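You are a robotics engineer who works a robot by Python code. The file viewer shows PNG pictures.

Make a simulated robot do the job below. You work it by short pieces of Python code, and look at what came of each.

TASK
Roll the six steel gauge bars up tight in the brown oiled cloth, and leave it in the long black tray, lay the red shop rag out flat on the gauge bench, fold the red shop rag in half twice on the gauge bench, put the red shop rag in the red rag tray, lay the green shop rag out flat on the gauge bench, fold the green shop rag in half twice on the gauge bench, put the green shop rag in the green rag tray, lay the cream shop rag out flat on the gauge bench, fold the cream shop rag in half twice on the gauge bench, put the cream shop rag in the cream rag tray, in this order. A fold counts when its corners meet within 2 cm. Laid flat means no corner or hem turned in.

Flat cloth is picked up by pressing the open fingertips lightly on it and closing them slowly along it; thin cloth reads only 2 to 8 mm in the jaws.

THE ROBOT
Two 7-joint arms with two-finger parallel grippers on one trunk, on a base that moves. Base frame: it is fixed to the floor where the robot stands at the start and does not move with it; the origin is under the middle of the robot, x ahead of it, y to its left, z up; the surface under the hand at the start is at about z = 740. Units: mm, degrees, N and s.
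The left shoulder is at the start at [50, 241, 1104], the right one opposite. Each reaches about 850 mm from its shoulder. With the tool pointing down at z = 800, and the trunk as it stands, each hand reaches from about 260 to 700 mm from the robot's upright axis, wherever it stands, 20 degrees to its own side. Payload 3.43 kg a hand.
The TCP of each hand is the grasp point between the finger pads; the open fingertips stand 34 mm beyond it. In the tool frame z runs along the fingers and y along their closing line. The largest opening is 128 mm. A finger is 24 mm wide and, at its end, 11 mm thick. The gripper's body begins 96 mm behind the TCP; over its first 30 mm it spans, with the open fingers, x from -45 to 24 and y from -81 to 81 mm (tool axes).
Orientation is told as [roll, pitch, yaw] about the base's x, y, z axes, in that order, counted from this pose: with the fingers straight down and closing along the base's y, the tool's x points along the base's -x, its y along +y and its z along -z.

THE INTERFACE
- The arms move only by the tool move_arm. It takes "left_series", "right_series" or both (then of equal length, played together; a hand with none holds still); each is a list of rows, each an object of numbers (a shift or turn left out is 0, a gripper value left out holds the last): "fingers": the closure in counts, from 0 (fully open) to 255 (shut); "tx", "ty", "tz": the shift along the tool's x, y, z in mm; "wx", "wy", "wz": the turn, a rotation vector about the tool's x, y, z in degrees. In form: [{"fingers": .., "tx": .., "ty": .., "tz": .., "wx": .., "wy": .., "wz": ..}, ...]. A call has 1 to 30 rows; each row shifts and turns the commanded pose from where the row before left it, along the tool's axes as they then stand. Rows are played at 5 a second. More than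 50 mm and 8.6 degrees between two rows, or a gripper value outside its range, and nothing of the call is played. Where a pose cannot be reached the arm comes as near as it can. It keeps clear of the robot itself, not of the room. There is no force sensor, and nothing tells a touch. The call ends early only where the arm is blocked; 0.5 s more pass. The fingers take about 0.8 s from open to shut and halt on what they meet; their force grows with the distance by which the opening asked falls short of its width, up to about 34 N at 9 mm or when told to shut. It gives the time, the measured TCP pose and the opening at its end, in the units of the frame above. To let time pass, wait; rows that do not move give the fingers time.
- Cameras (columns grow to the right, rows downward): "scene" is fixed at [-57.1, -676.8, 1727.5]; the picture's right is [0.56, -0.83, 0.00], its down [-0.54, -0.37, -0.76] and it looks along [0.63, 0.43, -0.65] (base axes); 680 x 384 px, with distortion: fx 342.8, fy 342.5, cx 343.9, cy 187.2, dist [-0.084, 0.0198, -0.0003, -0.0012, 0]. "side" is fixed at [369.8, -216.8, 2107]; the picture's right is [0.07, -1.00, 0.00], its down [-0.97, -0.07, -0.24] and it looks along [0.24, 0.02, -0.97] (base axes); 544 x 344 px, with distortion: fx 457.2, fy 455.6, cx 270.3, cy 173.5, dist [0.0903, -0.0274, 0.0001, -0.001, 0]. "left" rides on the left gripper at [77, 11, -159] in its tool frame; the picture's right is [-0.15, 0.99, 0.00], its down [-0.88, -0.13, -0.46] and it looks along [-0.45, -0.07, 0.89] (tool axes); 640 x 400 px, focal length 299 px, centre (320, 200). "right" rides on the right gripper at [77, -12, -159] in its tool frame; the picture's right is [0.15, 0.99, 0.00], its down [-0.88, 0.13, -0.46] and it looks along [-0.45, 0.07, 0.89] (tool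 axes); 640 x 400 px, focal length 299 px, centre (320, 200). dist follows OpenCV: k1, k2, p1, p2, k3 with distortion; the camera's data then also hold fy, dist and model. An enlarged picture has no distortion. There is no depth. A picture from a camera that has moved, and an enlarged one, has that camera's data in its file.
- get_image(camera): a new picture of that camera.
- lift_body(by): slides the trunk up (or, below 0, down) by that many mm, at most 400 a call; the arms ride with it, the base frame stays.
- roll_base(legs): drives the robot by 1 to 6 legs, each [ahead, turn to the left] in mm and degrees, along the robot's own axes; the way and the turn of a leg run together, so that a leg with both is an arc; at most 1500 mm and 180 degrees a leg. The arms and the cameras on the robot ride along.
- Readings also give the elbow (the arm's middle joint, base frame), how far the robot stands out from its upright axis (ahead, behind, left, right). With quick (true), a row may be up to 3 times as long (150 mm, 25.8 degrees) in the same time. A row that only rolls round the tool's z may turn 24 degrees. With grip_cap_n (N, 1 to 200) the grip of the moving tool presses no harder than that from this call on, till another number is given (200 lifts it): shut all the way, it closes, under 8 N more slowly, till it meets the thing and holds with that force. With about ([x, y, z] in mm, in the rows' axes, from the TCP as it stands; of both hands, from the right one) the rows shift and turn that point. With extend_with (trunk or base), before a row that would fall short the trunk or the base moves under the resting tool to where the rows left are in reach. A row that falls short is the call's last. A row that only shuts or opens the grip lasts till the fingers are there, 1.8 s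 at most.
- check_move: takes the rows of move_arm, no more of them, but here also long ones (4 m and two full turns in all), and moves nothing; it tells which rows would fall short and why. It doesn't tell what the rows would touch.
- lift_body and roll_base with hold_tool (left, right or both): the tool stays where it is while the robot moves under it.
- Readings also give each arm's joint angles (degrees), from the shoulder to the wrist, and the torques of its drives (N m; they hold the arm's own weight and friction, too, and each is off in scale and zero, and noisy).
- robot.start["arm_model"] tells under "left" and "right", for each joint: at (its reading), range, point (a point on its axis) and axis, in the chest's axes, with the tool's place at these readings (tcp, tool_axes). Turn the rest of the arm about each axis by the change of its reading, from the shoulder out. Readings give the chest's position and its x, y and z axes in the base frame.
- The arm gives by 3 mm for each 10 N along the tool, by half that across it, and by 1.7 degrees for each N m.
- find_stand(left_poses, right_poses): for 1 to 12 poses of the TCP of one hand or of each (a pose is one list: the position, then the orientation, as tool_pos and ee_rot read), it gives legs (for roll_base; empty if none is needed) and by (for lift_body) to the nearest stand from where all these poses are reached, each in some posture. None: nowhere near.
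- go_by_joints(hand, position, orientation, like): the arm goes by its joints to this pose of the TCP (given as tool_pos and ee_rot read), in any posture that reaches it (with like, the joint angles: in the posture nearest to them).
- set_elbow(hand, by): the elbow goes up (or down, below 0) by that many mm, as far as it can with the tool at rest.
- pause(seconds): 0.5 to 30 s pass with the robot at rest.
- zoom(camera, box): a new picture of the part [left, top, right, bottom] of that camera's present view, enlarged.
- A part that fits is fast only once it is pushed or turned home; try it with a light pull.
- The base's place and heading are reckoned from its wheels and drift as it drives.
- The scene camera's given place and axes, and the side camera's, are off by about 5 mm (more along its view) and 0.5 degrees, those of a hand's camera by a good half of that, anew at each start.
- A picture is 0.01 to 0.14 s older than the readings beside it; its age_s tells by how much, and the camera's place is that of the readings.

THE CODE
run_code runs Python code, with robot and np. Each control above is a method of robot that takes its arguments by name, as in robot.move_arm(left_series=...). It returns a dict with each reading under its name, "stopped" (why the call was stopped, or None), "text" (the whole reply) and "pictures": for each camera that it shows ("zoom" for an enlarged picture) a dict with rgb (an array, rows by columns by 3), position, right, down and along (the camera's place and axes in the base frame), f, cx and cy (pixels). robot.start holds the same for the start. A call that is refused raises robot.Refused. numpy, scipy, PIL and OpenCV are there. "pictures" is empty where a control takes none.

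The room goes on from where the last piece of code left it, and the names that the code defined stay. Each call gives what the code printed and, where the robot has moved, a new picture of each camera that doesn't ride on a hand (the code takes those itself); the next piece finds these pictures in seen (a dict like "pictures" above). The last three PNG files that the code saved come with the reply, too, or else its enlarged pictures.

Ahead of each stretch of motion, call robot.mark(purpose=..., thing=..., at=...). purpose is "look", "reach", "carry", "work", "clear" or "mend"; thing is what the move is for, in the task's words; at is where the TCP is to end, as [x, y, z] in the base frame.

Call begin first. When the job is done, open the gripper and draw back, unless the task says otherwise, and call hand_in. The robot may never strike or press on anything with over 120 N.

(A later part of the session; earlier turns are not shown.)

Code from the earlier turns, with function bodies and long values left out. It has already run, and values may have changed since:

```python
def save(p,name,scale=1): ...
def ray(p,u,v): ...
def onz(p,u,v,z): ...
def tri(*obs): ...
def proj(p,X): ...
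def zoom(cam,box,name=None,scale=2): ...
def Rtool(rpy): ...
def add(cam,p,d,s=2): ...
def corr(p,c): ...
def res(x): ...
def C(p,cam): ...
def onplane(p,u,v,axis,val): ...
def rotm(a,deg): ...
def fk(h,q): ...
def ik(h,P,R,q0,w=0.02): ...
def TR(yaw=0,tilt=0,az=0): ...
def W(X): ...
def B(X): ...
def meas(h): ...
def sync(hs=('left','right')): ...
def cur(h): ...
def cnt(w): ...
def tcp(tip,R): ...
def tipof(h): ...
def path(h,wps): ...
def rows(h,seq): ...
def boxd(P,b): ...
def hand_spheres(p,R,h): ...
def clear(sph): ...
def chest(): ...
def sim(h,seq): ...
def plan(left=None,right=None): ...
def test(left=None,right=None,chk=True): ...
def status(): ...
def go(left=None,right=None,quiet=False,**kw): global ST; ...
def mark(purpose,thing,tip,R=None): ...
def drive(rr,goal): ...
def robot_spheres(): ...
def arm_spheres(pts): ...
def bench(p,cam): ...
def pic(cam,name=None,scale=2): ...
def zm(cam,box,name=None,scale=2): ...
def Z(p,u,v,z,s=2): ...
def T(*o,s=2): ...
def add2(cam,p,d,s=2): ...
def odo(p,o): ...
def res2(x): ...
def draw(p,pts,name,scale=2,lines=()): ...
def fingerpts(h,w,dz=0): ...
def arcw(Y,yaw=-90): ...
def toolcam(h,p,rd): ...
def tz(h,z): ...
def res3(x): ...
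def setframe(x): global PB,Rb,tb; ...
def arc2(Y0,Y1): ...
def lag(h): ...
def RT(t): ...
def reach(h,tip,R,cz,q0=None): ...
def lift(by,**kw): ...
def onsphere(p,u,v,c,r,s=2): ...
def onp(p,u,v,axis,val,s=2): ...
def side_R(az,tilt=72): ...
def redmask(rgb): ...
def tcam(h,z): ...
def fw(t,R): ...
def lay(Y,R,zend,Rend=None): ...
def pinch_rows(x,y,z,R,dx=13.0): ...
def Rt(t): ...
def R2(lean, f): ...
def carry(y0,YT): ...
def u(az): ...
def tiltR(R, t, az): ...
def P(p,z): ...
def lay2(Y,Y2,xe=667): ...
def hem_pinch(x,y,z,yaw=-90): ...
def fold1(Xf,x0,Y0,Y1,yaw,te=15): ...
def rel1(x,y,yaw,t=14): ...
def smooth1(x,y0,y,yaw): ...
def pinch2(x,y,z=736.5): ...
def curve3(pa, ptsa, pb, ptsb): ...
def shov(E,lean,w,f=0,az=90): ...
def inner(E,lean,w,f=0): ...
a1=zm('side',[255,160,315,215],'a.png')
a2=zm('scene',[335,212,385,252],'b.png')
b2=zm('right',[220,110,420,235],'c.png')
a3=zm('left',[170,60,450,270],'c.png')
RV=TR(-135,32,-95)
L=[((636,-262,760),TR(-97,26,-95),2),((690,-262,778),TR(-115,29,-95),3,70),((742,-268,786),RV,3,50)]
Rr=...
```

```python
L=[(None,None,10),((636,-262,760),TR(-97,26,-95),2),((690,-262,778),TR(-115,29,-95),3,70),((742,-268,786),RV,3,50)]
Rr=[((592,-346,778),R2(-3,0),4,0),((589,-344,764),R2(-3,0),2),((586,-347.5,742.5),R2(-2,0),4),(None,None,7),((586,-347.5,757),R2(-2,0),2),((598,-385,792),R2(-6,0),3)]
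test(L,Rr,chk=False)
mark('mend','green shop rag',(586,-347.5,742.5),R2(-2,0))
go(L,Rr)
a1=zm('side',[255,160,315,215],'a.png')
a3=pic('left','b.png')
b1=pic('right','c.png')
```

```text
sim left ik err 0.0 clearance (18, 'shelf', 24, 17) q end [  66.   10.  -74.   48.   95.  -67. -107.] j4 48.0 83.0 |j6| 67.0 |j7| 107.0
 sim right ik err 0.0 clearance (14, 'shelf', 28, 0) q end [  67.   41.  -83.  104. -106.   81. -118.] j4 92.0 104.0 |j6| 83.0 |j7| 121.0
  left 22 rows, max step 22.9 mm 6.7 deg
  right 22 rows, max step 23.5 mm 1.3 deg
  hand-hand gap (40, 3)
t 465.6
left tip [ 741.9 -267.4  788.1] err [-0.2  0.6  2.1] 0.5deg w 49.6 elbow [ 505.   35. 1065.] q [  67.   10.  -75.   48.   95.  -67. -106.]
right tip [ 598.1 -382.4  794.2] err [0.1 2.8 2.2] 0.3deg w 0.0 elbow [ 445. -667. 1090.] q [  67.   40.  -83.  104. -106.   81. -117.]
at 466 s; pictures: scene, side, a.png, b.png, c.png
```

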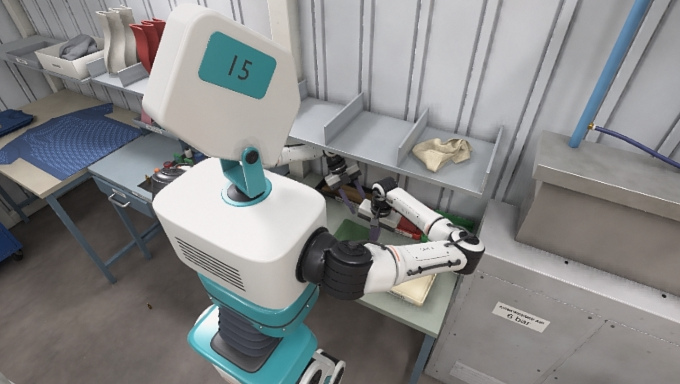

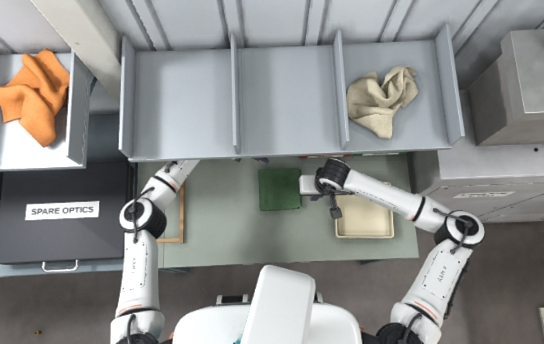

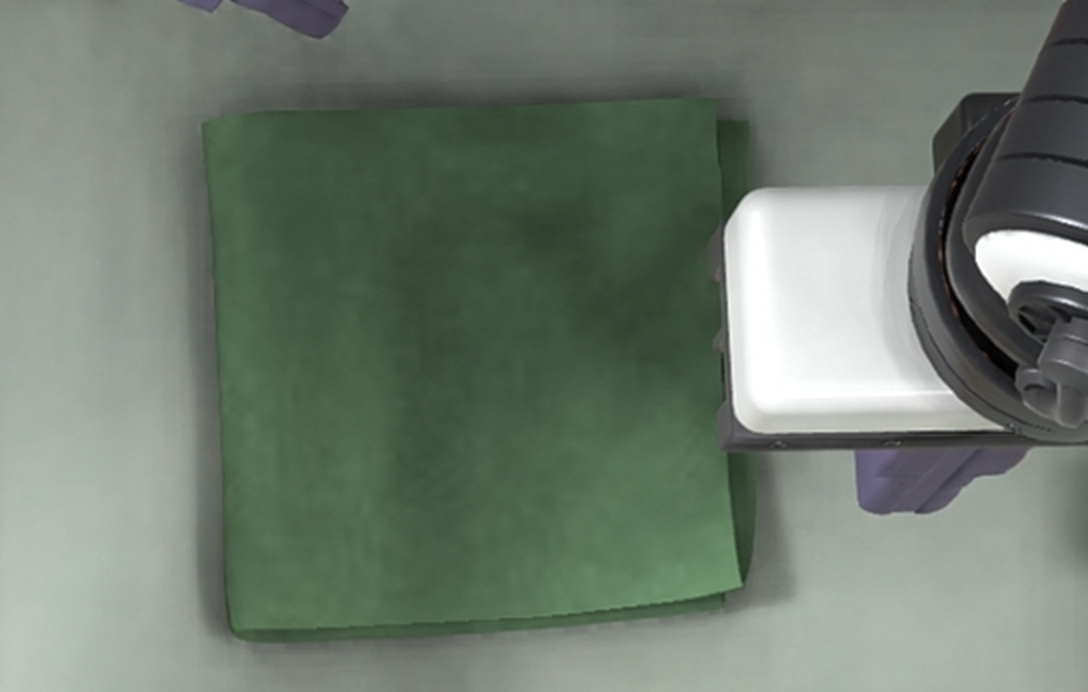

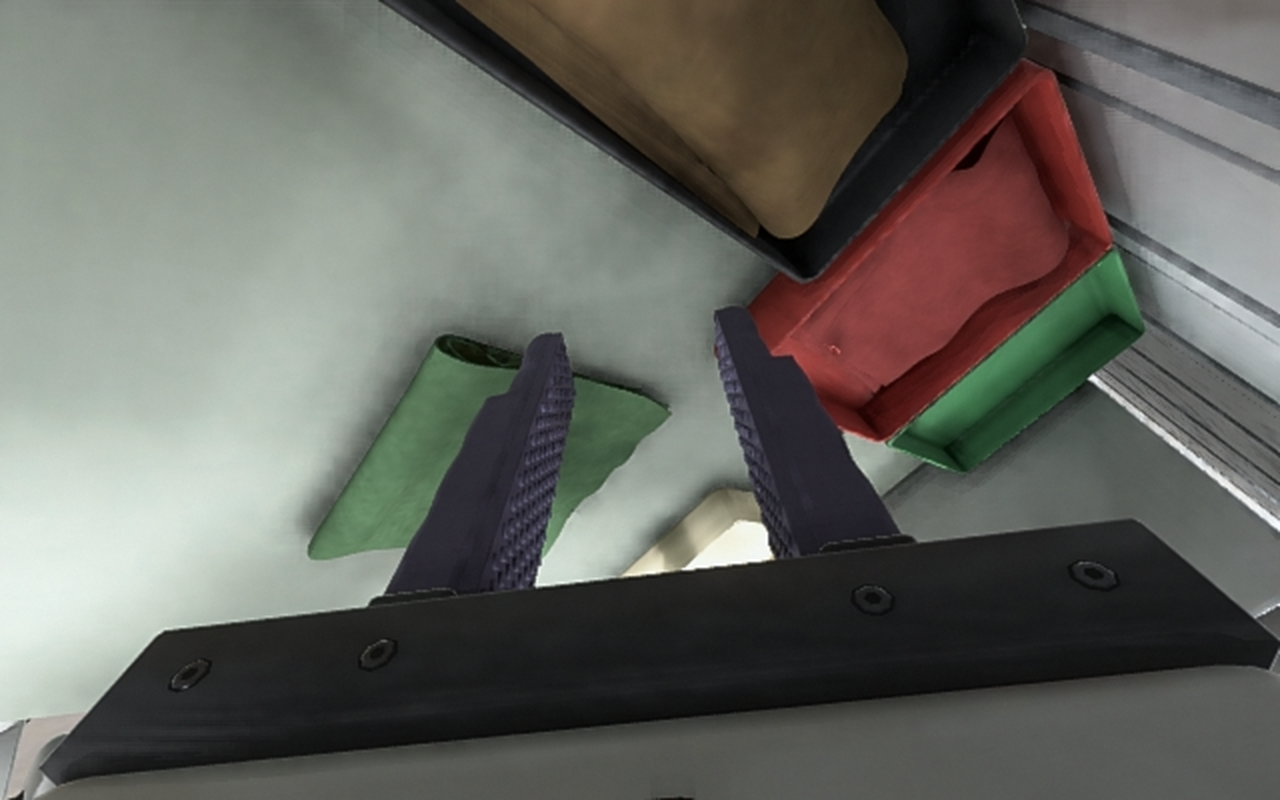

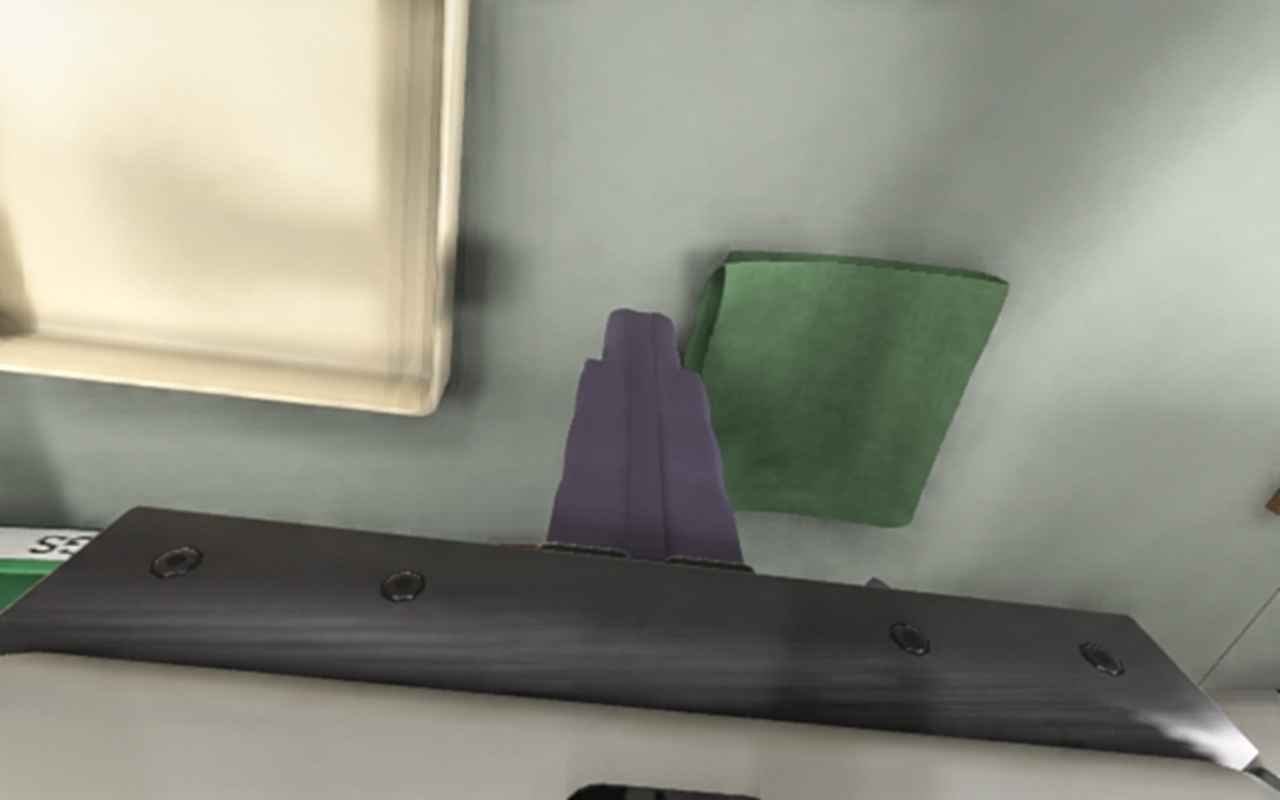

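```python
a5=zm('left',[285,175,349,215],'a.png')
a6=zm('left',[210,155,290,205],'b.png')
b5=zm('right',[335,115,399,155],'c.png')
```

```text
at 466 s; pictures: a.png, b.png, c.png
```

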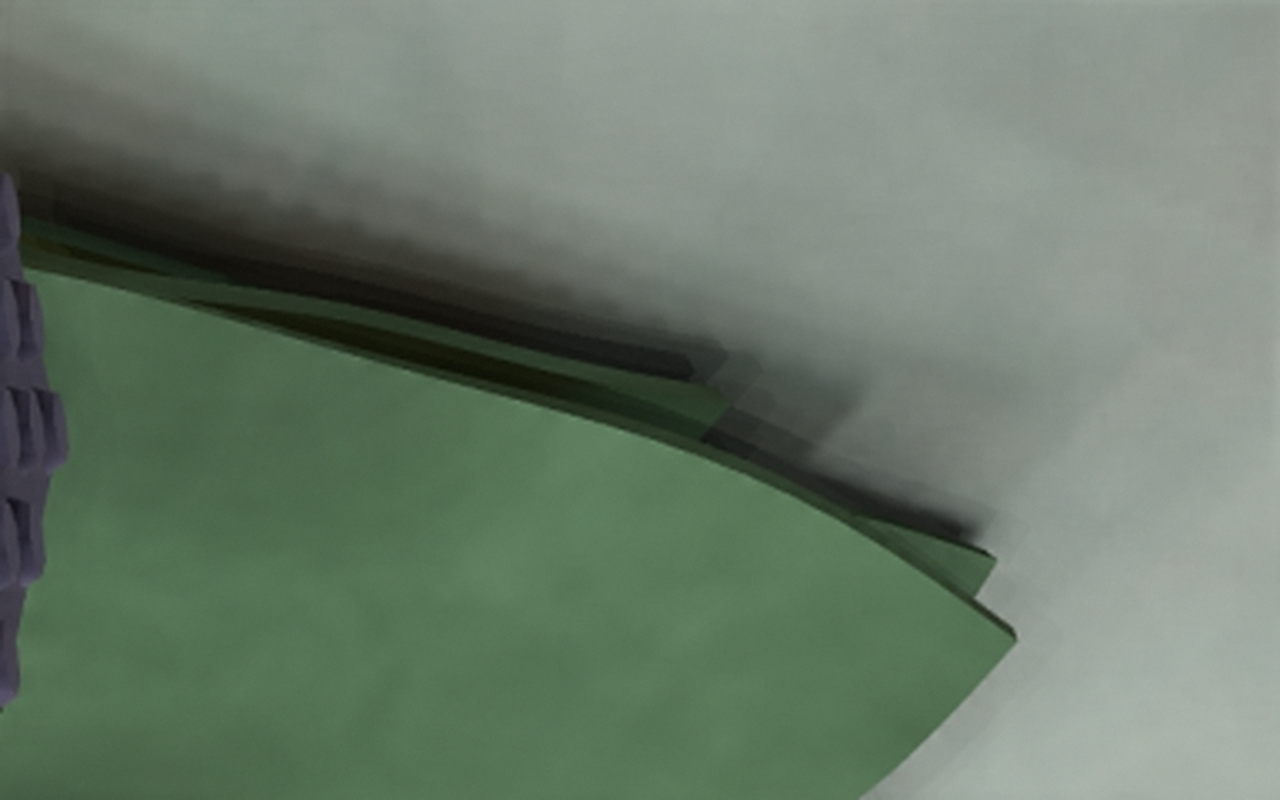

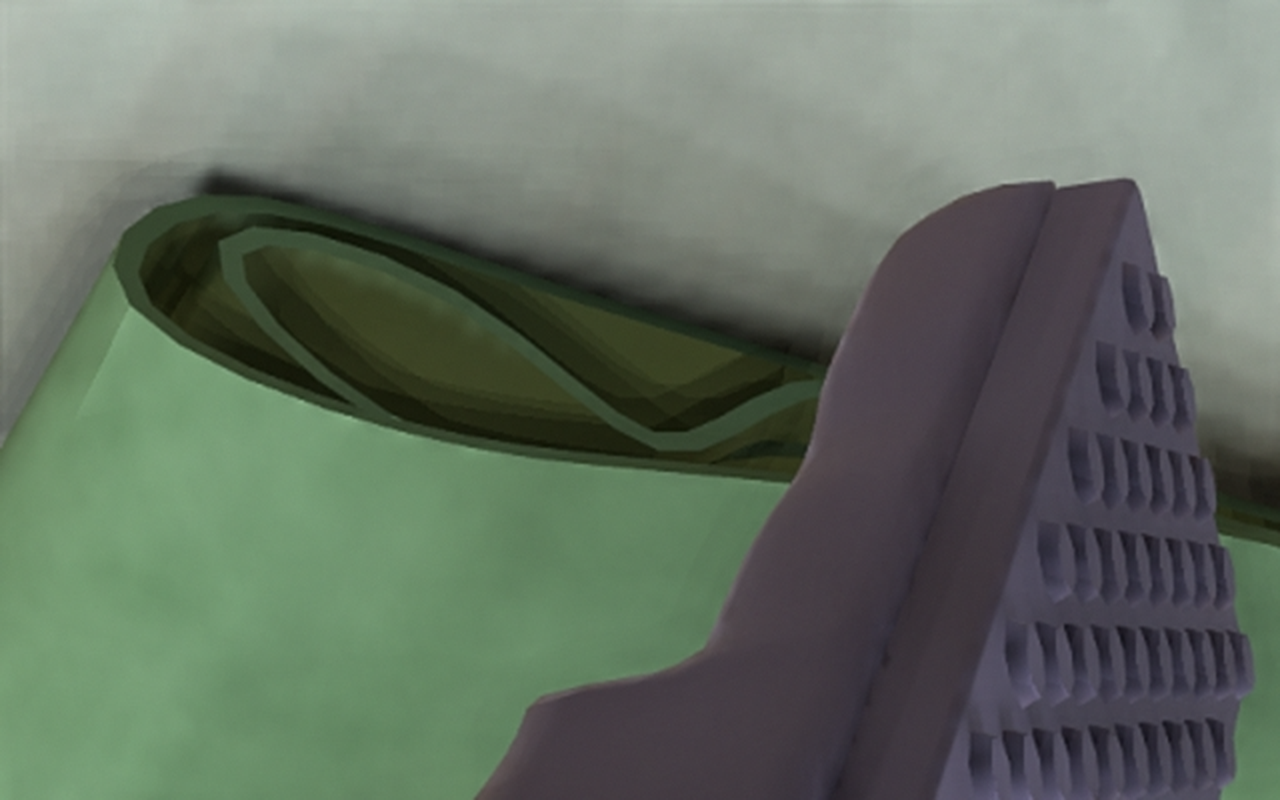

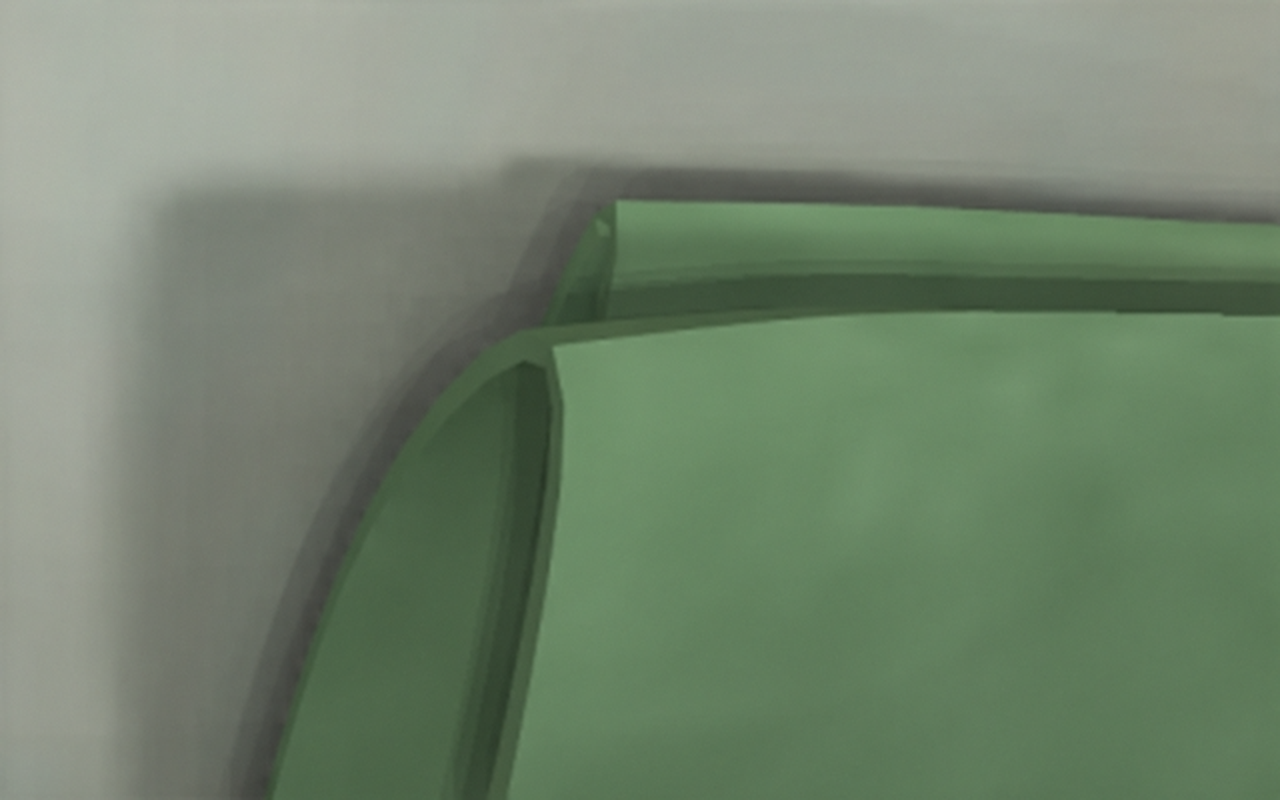

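```python
print('c2',Z(a5,728,397,743),Z(a5,728,397,746))
print('c3',T((a5,996,557),(a1,749,120)),Z(a5,996,557,743))
print('c4',T((a5,1016,637),(a1,716,99)))
print('shadow corner',Z(a5,695,360,740.3),Z(a5,728,352,740.3),Z(a5,985,530,740.3))
print('l1 edge',Z(a5,22,220,741.5),Z(a5,225,277,741.5),Z(a6,215,197,741.5),Z(a6,820,368,741.5))
print('nearU',T((b5,540,340),(a1,743,588)),'nearL',T((b5,615,203),(a1,724,608)))
print('hump',onp(a6,670,440,(699,0,0),(1,0,0)) if 0 else '')
```

```text
c2 [ 698.  -333.6  743. ] [ 699.9 -330.1  746. ]
c3 (array([ 695. , -357.1,  744.4]), array([0.9, 0.9])) [ 693.5 -358.1  743. ]
c4 (array([ 697.9, -348.6,  755.4]), array([0.8, 0.8]))
shadow corner [ 697.8 -332.9  740.3] [ 698.8 -334.4  740.3] [ 693.1 -359.3  740.3]
l1 edge [ 694.7 -291.   741.5] [ 695.  -303.1  741.5] [ 694.2 -229.6  741.5] [ 695.  -263.7  741.5]
nearU (array([ 576.4, -349.1,  758.6]), array([0.5, 0.5])) nearL (array([ 573. , -344.8,  749.8]), array([0.2, 0.2]))
hump 
at 466 s; pictures: none, as the robot has not moved
```

```python
pts=[(380,412),(310,360),(255,305),(232,270),(230,248),(262,238),(330,246),(400,270),(470,308),(540,360),(600,410),(660,440),(710,432),(770,402),(818,387)]
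for X0 in (694.5,697):
    Q=np.array([onp(a6,a,b,0,X0) for a,b in pts]);print(X0,Q[:,1:].round(1).tolist())
    d=np.linalg.norm(np.diff(Q[4:],axis=0),axis=1).sum();print('len',d,'span',Q[4,1]-Q[-1,1])
pts=[(820,366),(500,275),(300,213),(215,205),(160,218),(130,250),(135,290),(200,345),(350,405),(520,447),(790,474)]
print(np.array([onp(a6,a,b,0,694.5) for a,b in pts])[:,1:].round(1).tolist())
pts=[(22,255),(120,275),(230,288),(330,296),(480,330),(600,368),(700,385),(728,397)]
print(np.array([onp(a5,a,b,0,698) for a,b in pts])[:,1:].round(1).tolist())
```

```text
694.5 [[-234.7, 755.4], [-231.7, 752.9], [-229.6, 749.8], [-228.9, 747.5], [-229.2, 745.8], [-231.2, 744.2], [-235.1, 743.2], [-238.8, 743.4], [-242.3, 744.8], [-245.5, 747.4], [-248.1, 750.2], [-251.3, 751.2], [-254.8, 749.3], [-259.7, 745.1], [-263.6, 742.5]]
len 40.50848583732458 span 34.42365309305012
697 [[-232.4, 758.9], [-229.5, 756.5], [-227.4, 753.5], [-226.8, 751.3], [-227.0, 749.6], [-229.0, 748.0], [-232.8, 747.0], [-236.4, 747.2], [-239.8, 748.6], [-243.0, 751.2], [-245.6, 753.8], [-248.6, 754.9], [-252.1, 753.0], [-256.9, 748.9], [-260.7, 746.3]]
len 39.651173115648035 span 33.695118438810795
[[-264.4, 740.5], [-244.9, 741.2], [-233.9, 741.2], [-229.1, 742.7], [-225.8, 745.1], [-223.6, 748.3], [-223.2, 751.3], [-225.9, 754.1], [-233.1, 755.5], [-242.3, 755.1], [-259.1, 750.9]]
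[[-285.3, 749.2], [-291.3, 748.5], [-298.6, 746.9], [-305.6, 745.0], [-315.8, 744.0], [-323.9, 744.0], [-331.7, 742.8], [-333.5, 743.0]]
at 466 s; pictures: none, as the robot has not moved
```

```python
RO=R2(-10,0)
Rr=[((645,-350,782),R2(-9,0),3,45),((682,-318,766),RO,3,60),((682,-317,745.2),RO,4),(None,None,1)]
test(None,Rr,chk=False)
mark('mend','green shop rag',(682,-317,745.2),RO)
go(None,Rr)
a5=zm('left',[270,165,366,225],'a.png')
b2=zm('right',[200,110,400,235],'b.png')
a2=zm('scene',[335,212,385,252],'c.png')
```

```text
sim right ik err 0.0 clearance (10, 'shelf', 8, 1) q end [  65.   23.  -83.   75. -105.   74. -130.] j4 75.0 101.0 |j6| 80.0 |j7| 130.0
  right 11 rows, max step 22.1 mm 1.0 deg
  hand-hand gap (53, 5)
t 467.9
left tip [ 741.7 -267.5  788.5] err [-0.4  0.5  2.5] 0.4deg w 49.6 elbow [ 505.   37. 1063.] q [  67.   10.  -75.   48.   95.  -67. -106.]
right tip [ 681.2 -315.6  747.9] err [-0.8  1.6  2.8] 0.4deg w 60.0 elbow [ 486. -584. 1062.] q [  66.   22.  -83.   75. -105.   75. -129.]
at 468 s; pictures: scene, side, a.png, b.png, c.png
```

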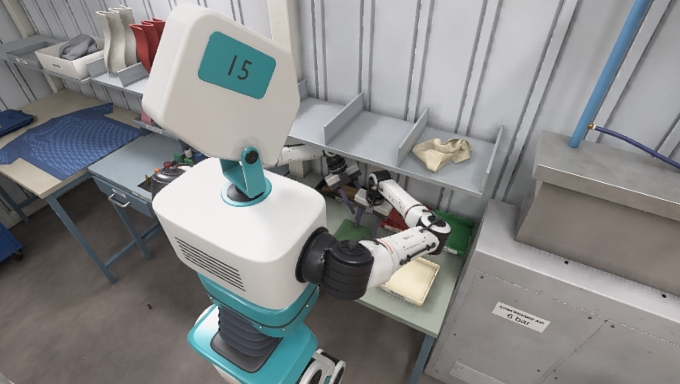

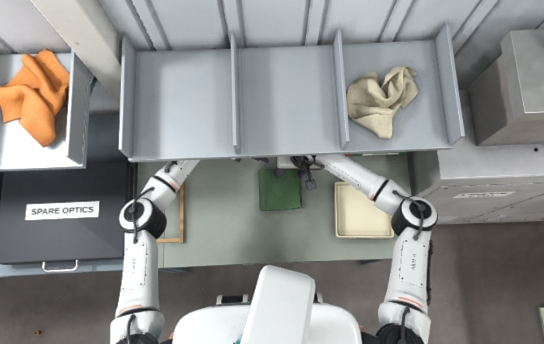

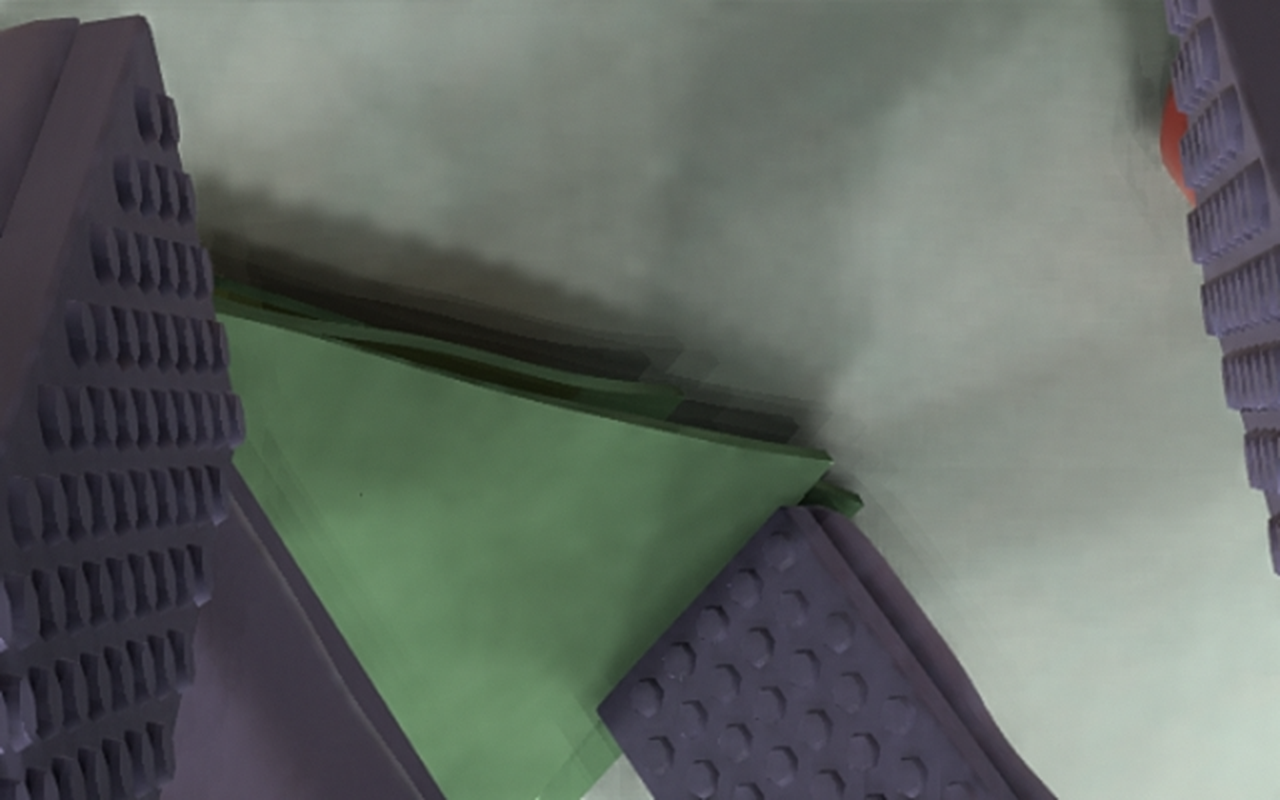

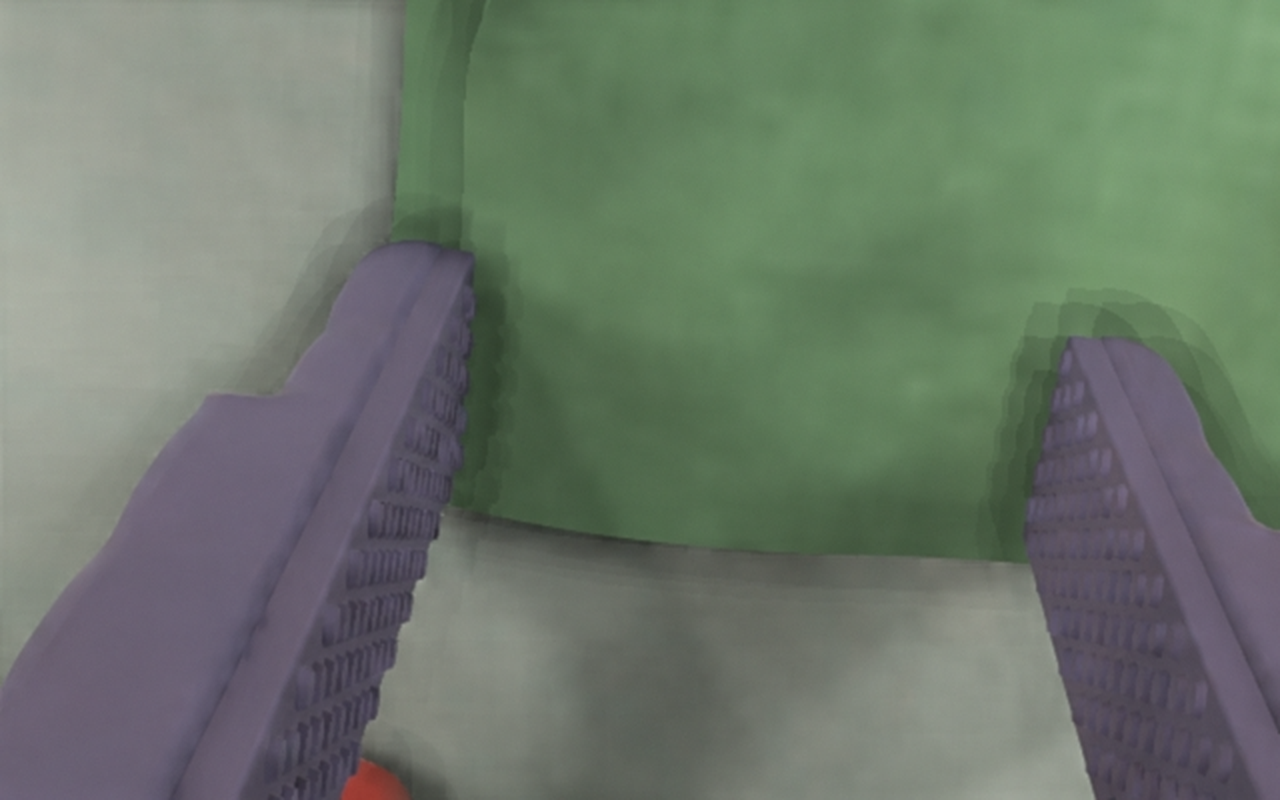

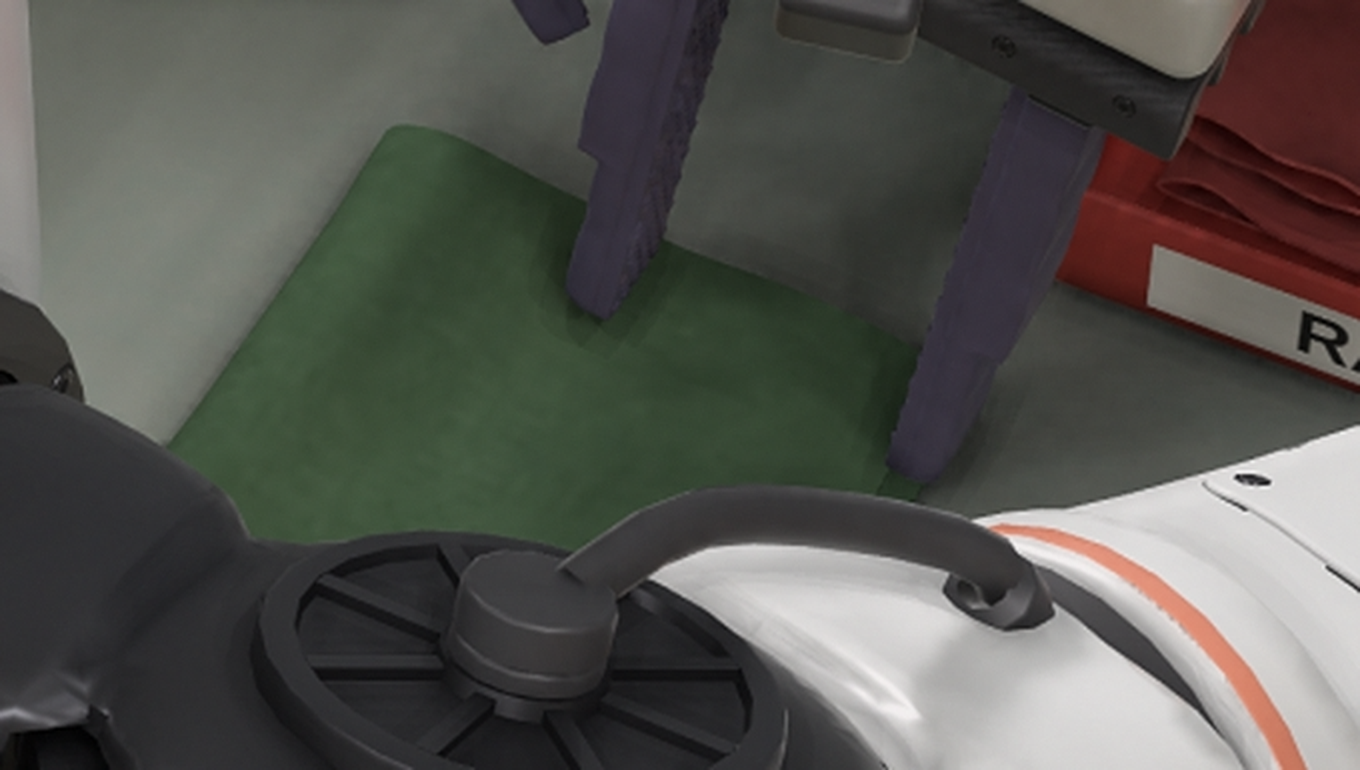

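```python
Rr=[((682.5,-301.5,745.6),RO,6),(None,None,1)]
mark('mend','green shop rag',(682.5,-301.5,745.6),RO)
go(None,Rr)
a5=zm('left',[270,165,366,225],'a.png')
a6=zm('left',[210,155,290,205],'b.png')
b2=zm('right',[200,110,400,235],'c.png')
```

```text
t 469.4
left tip [ 741.7 -267.7  788.4] err [-0.4  0.3  2.4] 0.5deg w 49.6 elbow [ 507.   37. 1063.] q [  67.   10.  -75.   48.   95.  -67. -106.]
right tip [ 683.  -303.1  747.6] err [ 0.4 -1.2  2.1] 0.8deg w 60.8 elbow [ 488. -572. 1062.] q [  66.   20.  -83.   73. -106.   75. -128.]
at 469 s; pictures: scene, side, a.png, b.png, c.png
```

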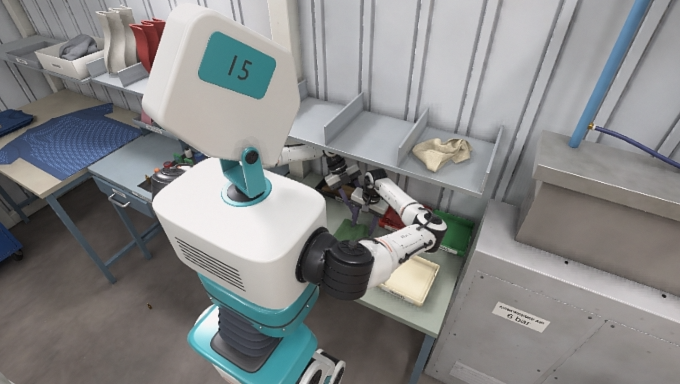

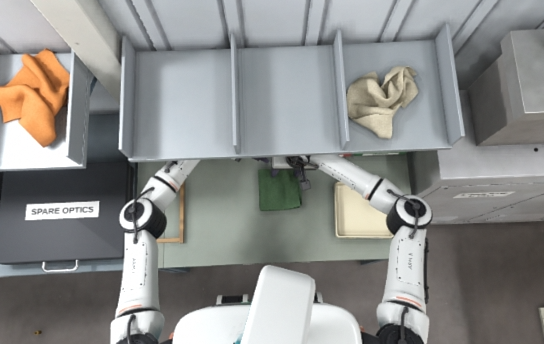

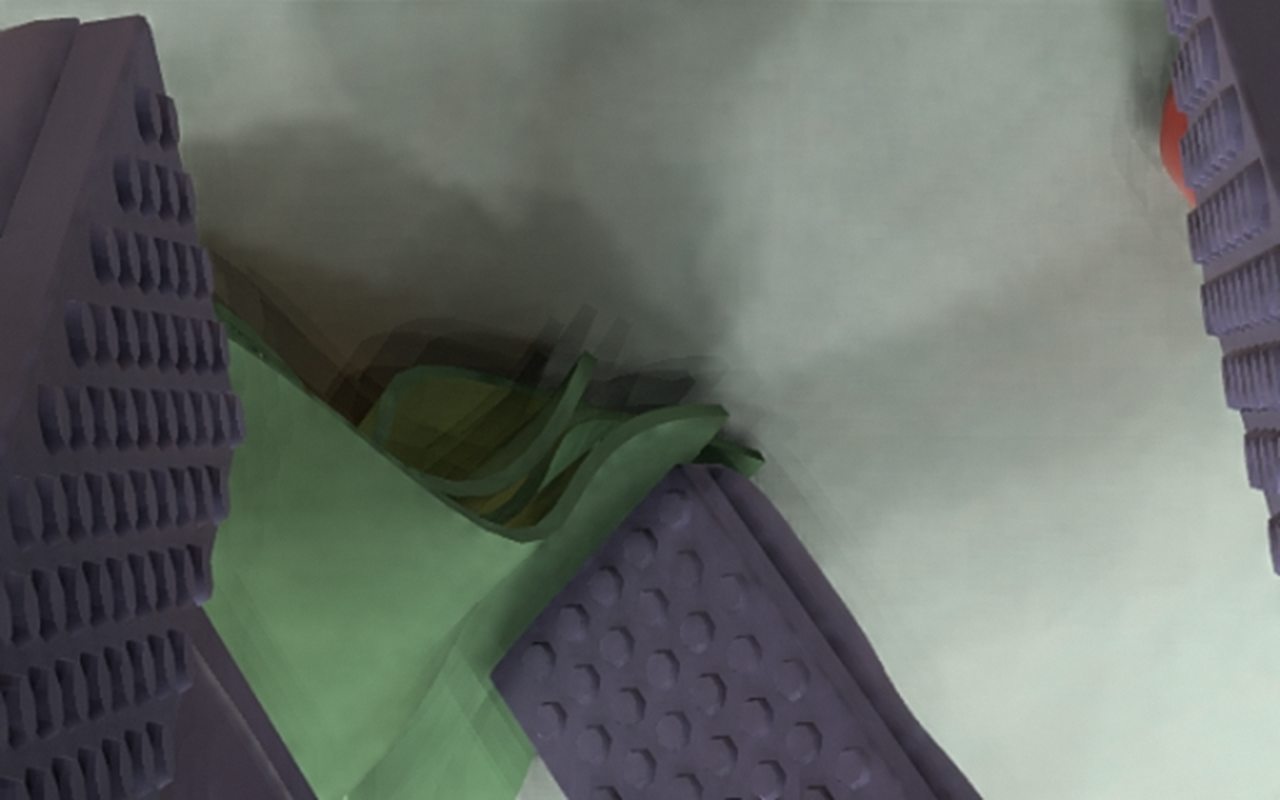

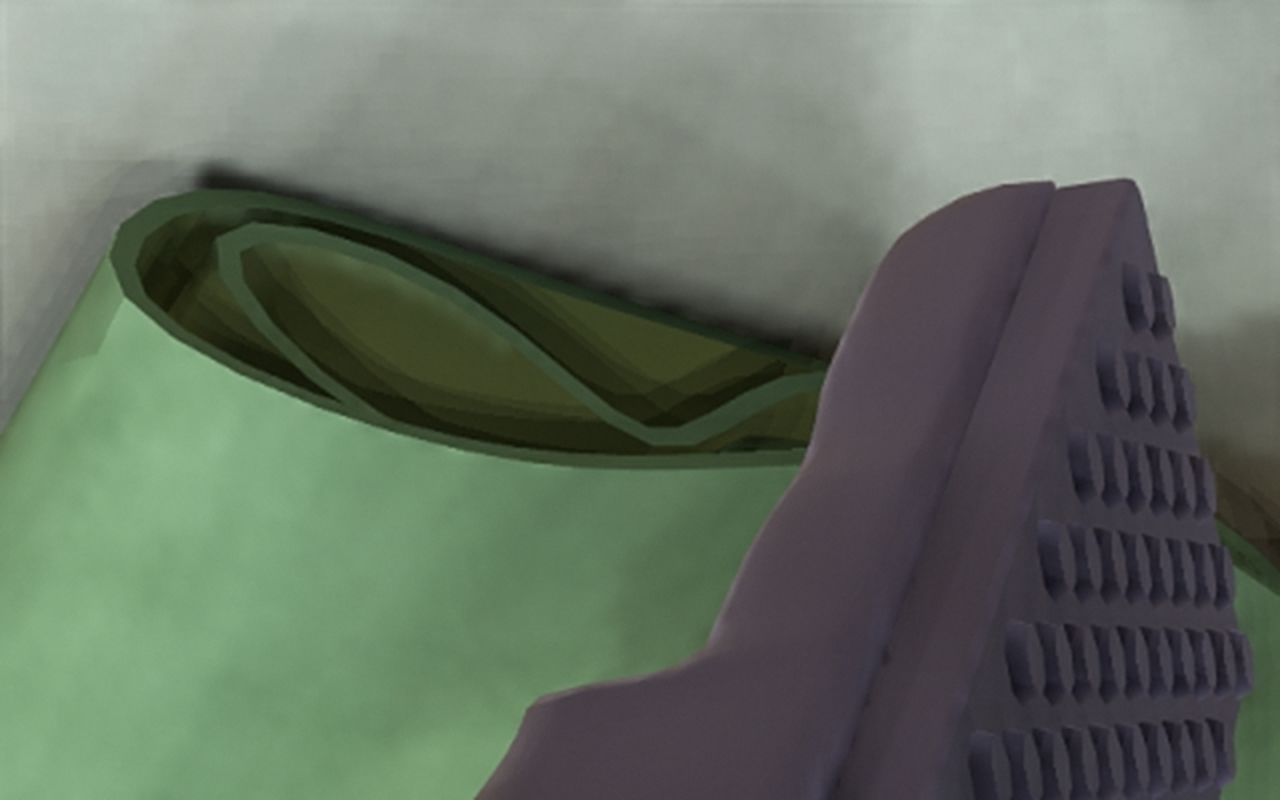

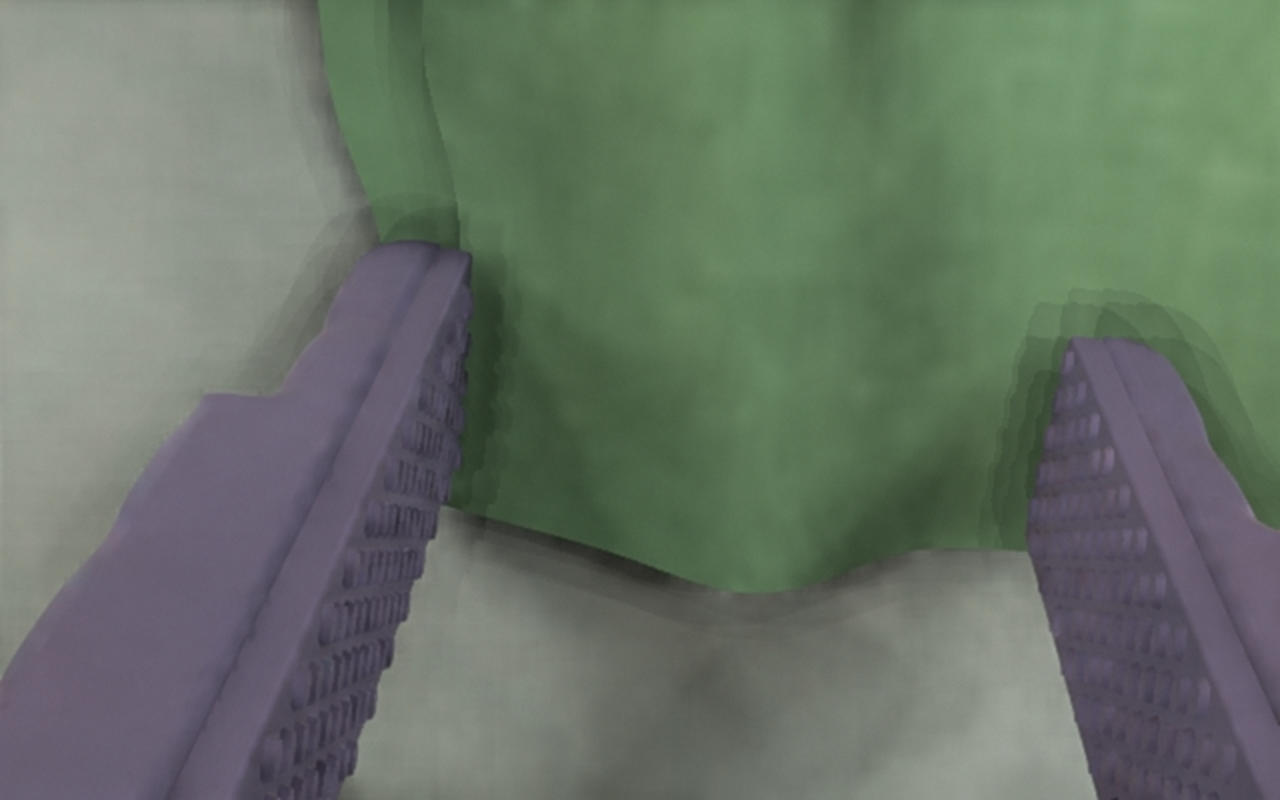

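```python
a7=zm('left',[292,184,332,209],'a.png')
a2=zm('scene',[355,222,379,246],'b.png')
a1=zm('side',[255,160,315,215],'c.png')
for nm,(a,b,X0) in dict(c2=(590,357,698),c4=(725,412,698),c3=(762,458,695),l1a=(410,372,694.5),l1b=(580,403,694.5),top4=(525,535,698)).items(): print(nm,onp(a5,a,b,0,X0).round(1))
```

```text
c2 [ 698.  -324.2  742.1]
c4 [ 698.  -337.7  743.7]
c3 [ 695.  -344.6  743.6]
l1a [ 694.5 -307.4  745.5]
l1b [ 694.5 -325.7  743. ]
top4 [ 698.  -305.3  765.6]
at 469 s; pictures: a.png, b.png, c.png
```

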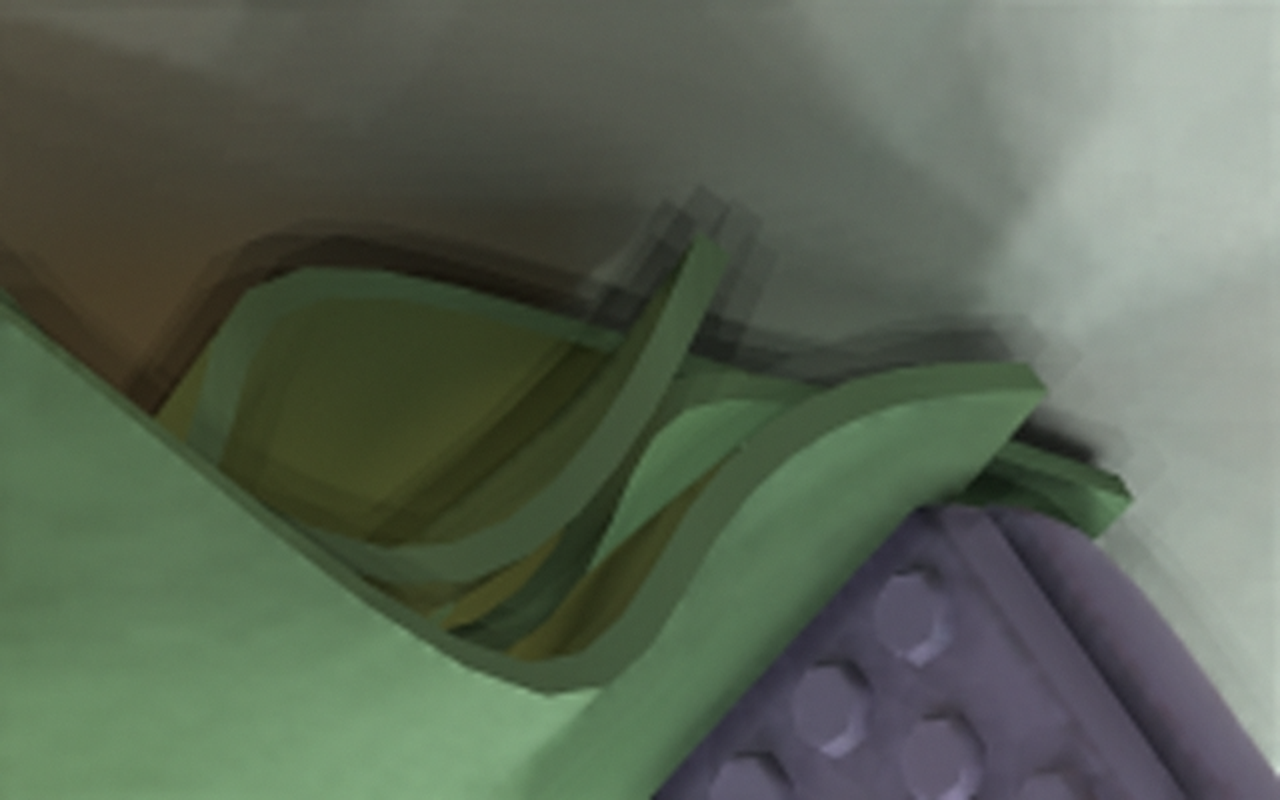

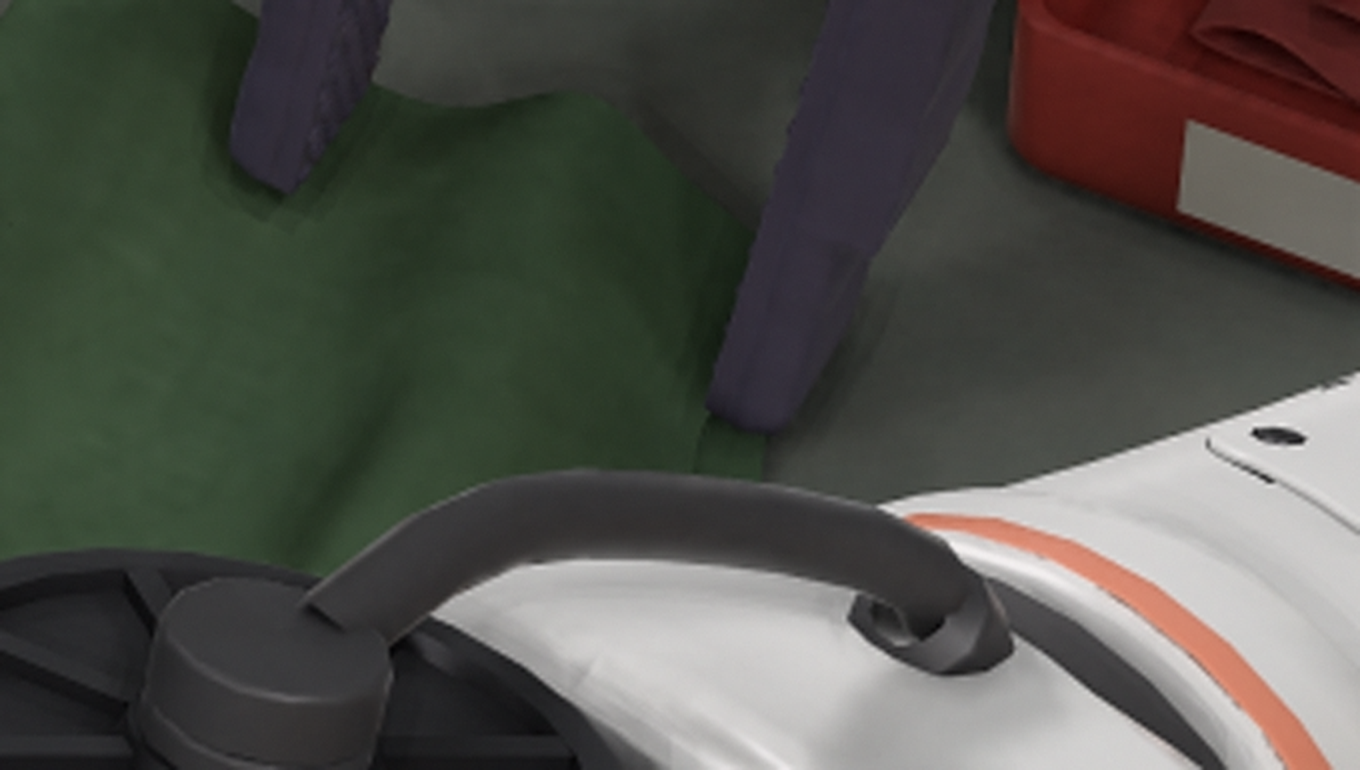

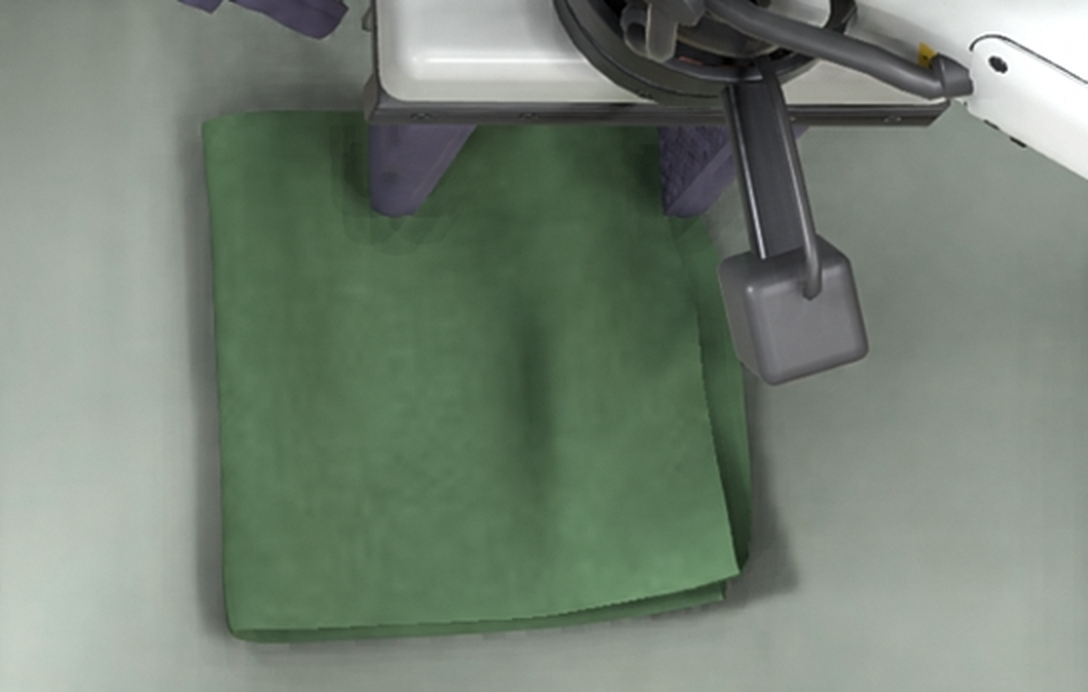

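```python
Rr=[((682,-319.5,745.6),RO,6),(None,None,2)]
mark('mend','green shop rag',(682,-319.5,745.6),RO)
go(None,Rr)
a5=zm('left',[270,165,366,225],'a.png')
a6=zm('left',[210,155,290,205],'b.png')
for nm,(a,b,X0) in dict().items(): pass
```

```text
t 471.1
left tip [ 741.9 -267.3  788.3] err [-0.2  0.7  2.3] 0.5deg w 49.6 elbow [ 507.   37. 1063.] q [  67.   11.  -75.   48.   95.  -67. -106.]
right tip [ 681.4 -317.7  746.4] err [-0.7  1.8  0.8] 0.4deg w 59.7 elbow [ 482. -587. 1064.] q [  66.   23.  -83.   75. -105.   74. -129.]
at 471 s; pictures: scene, side, a.png, b.png
```

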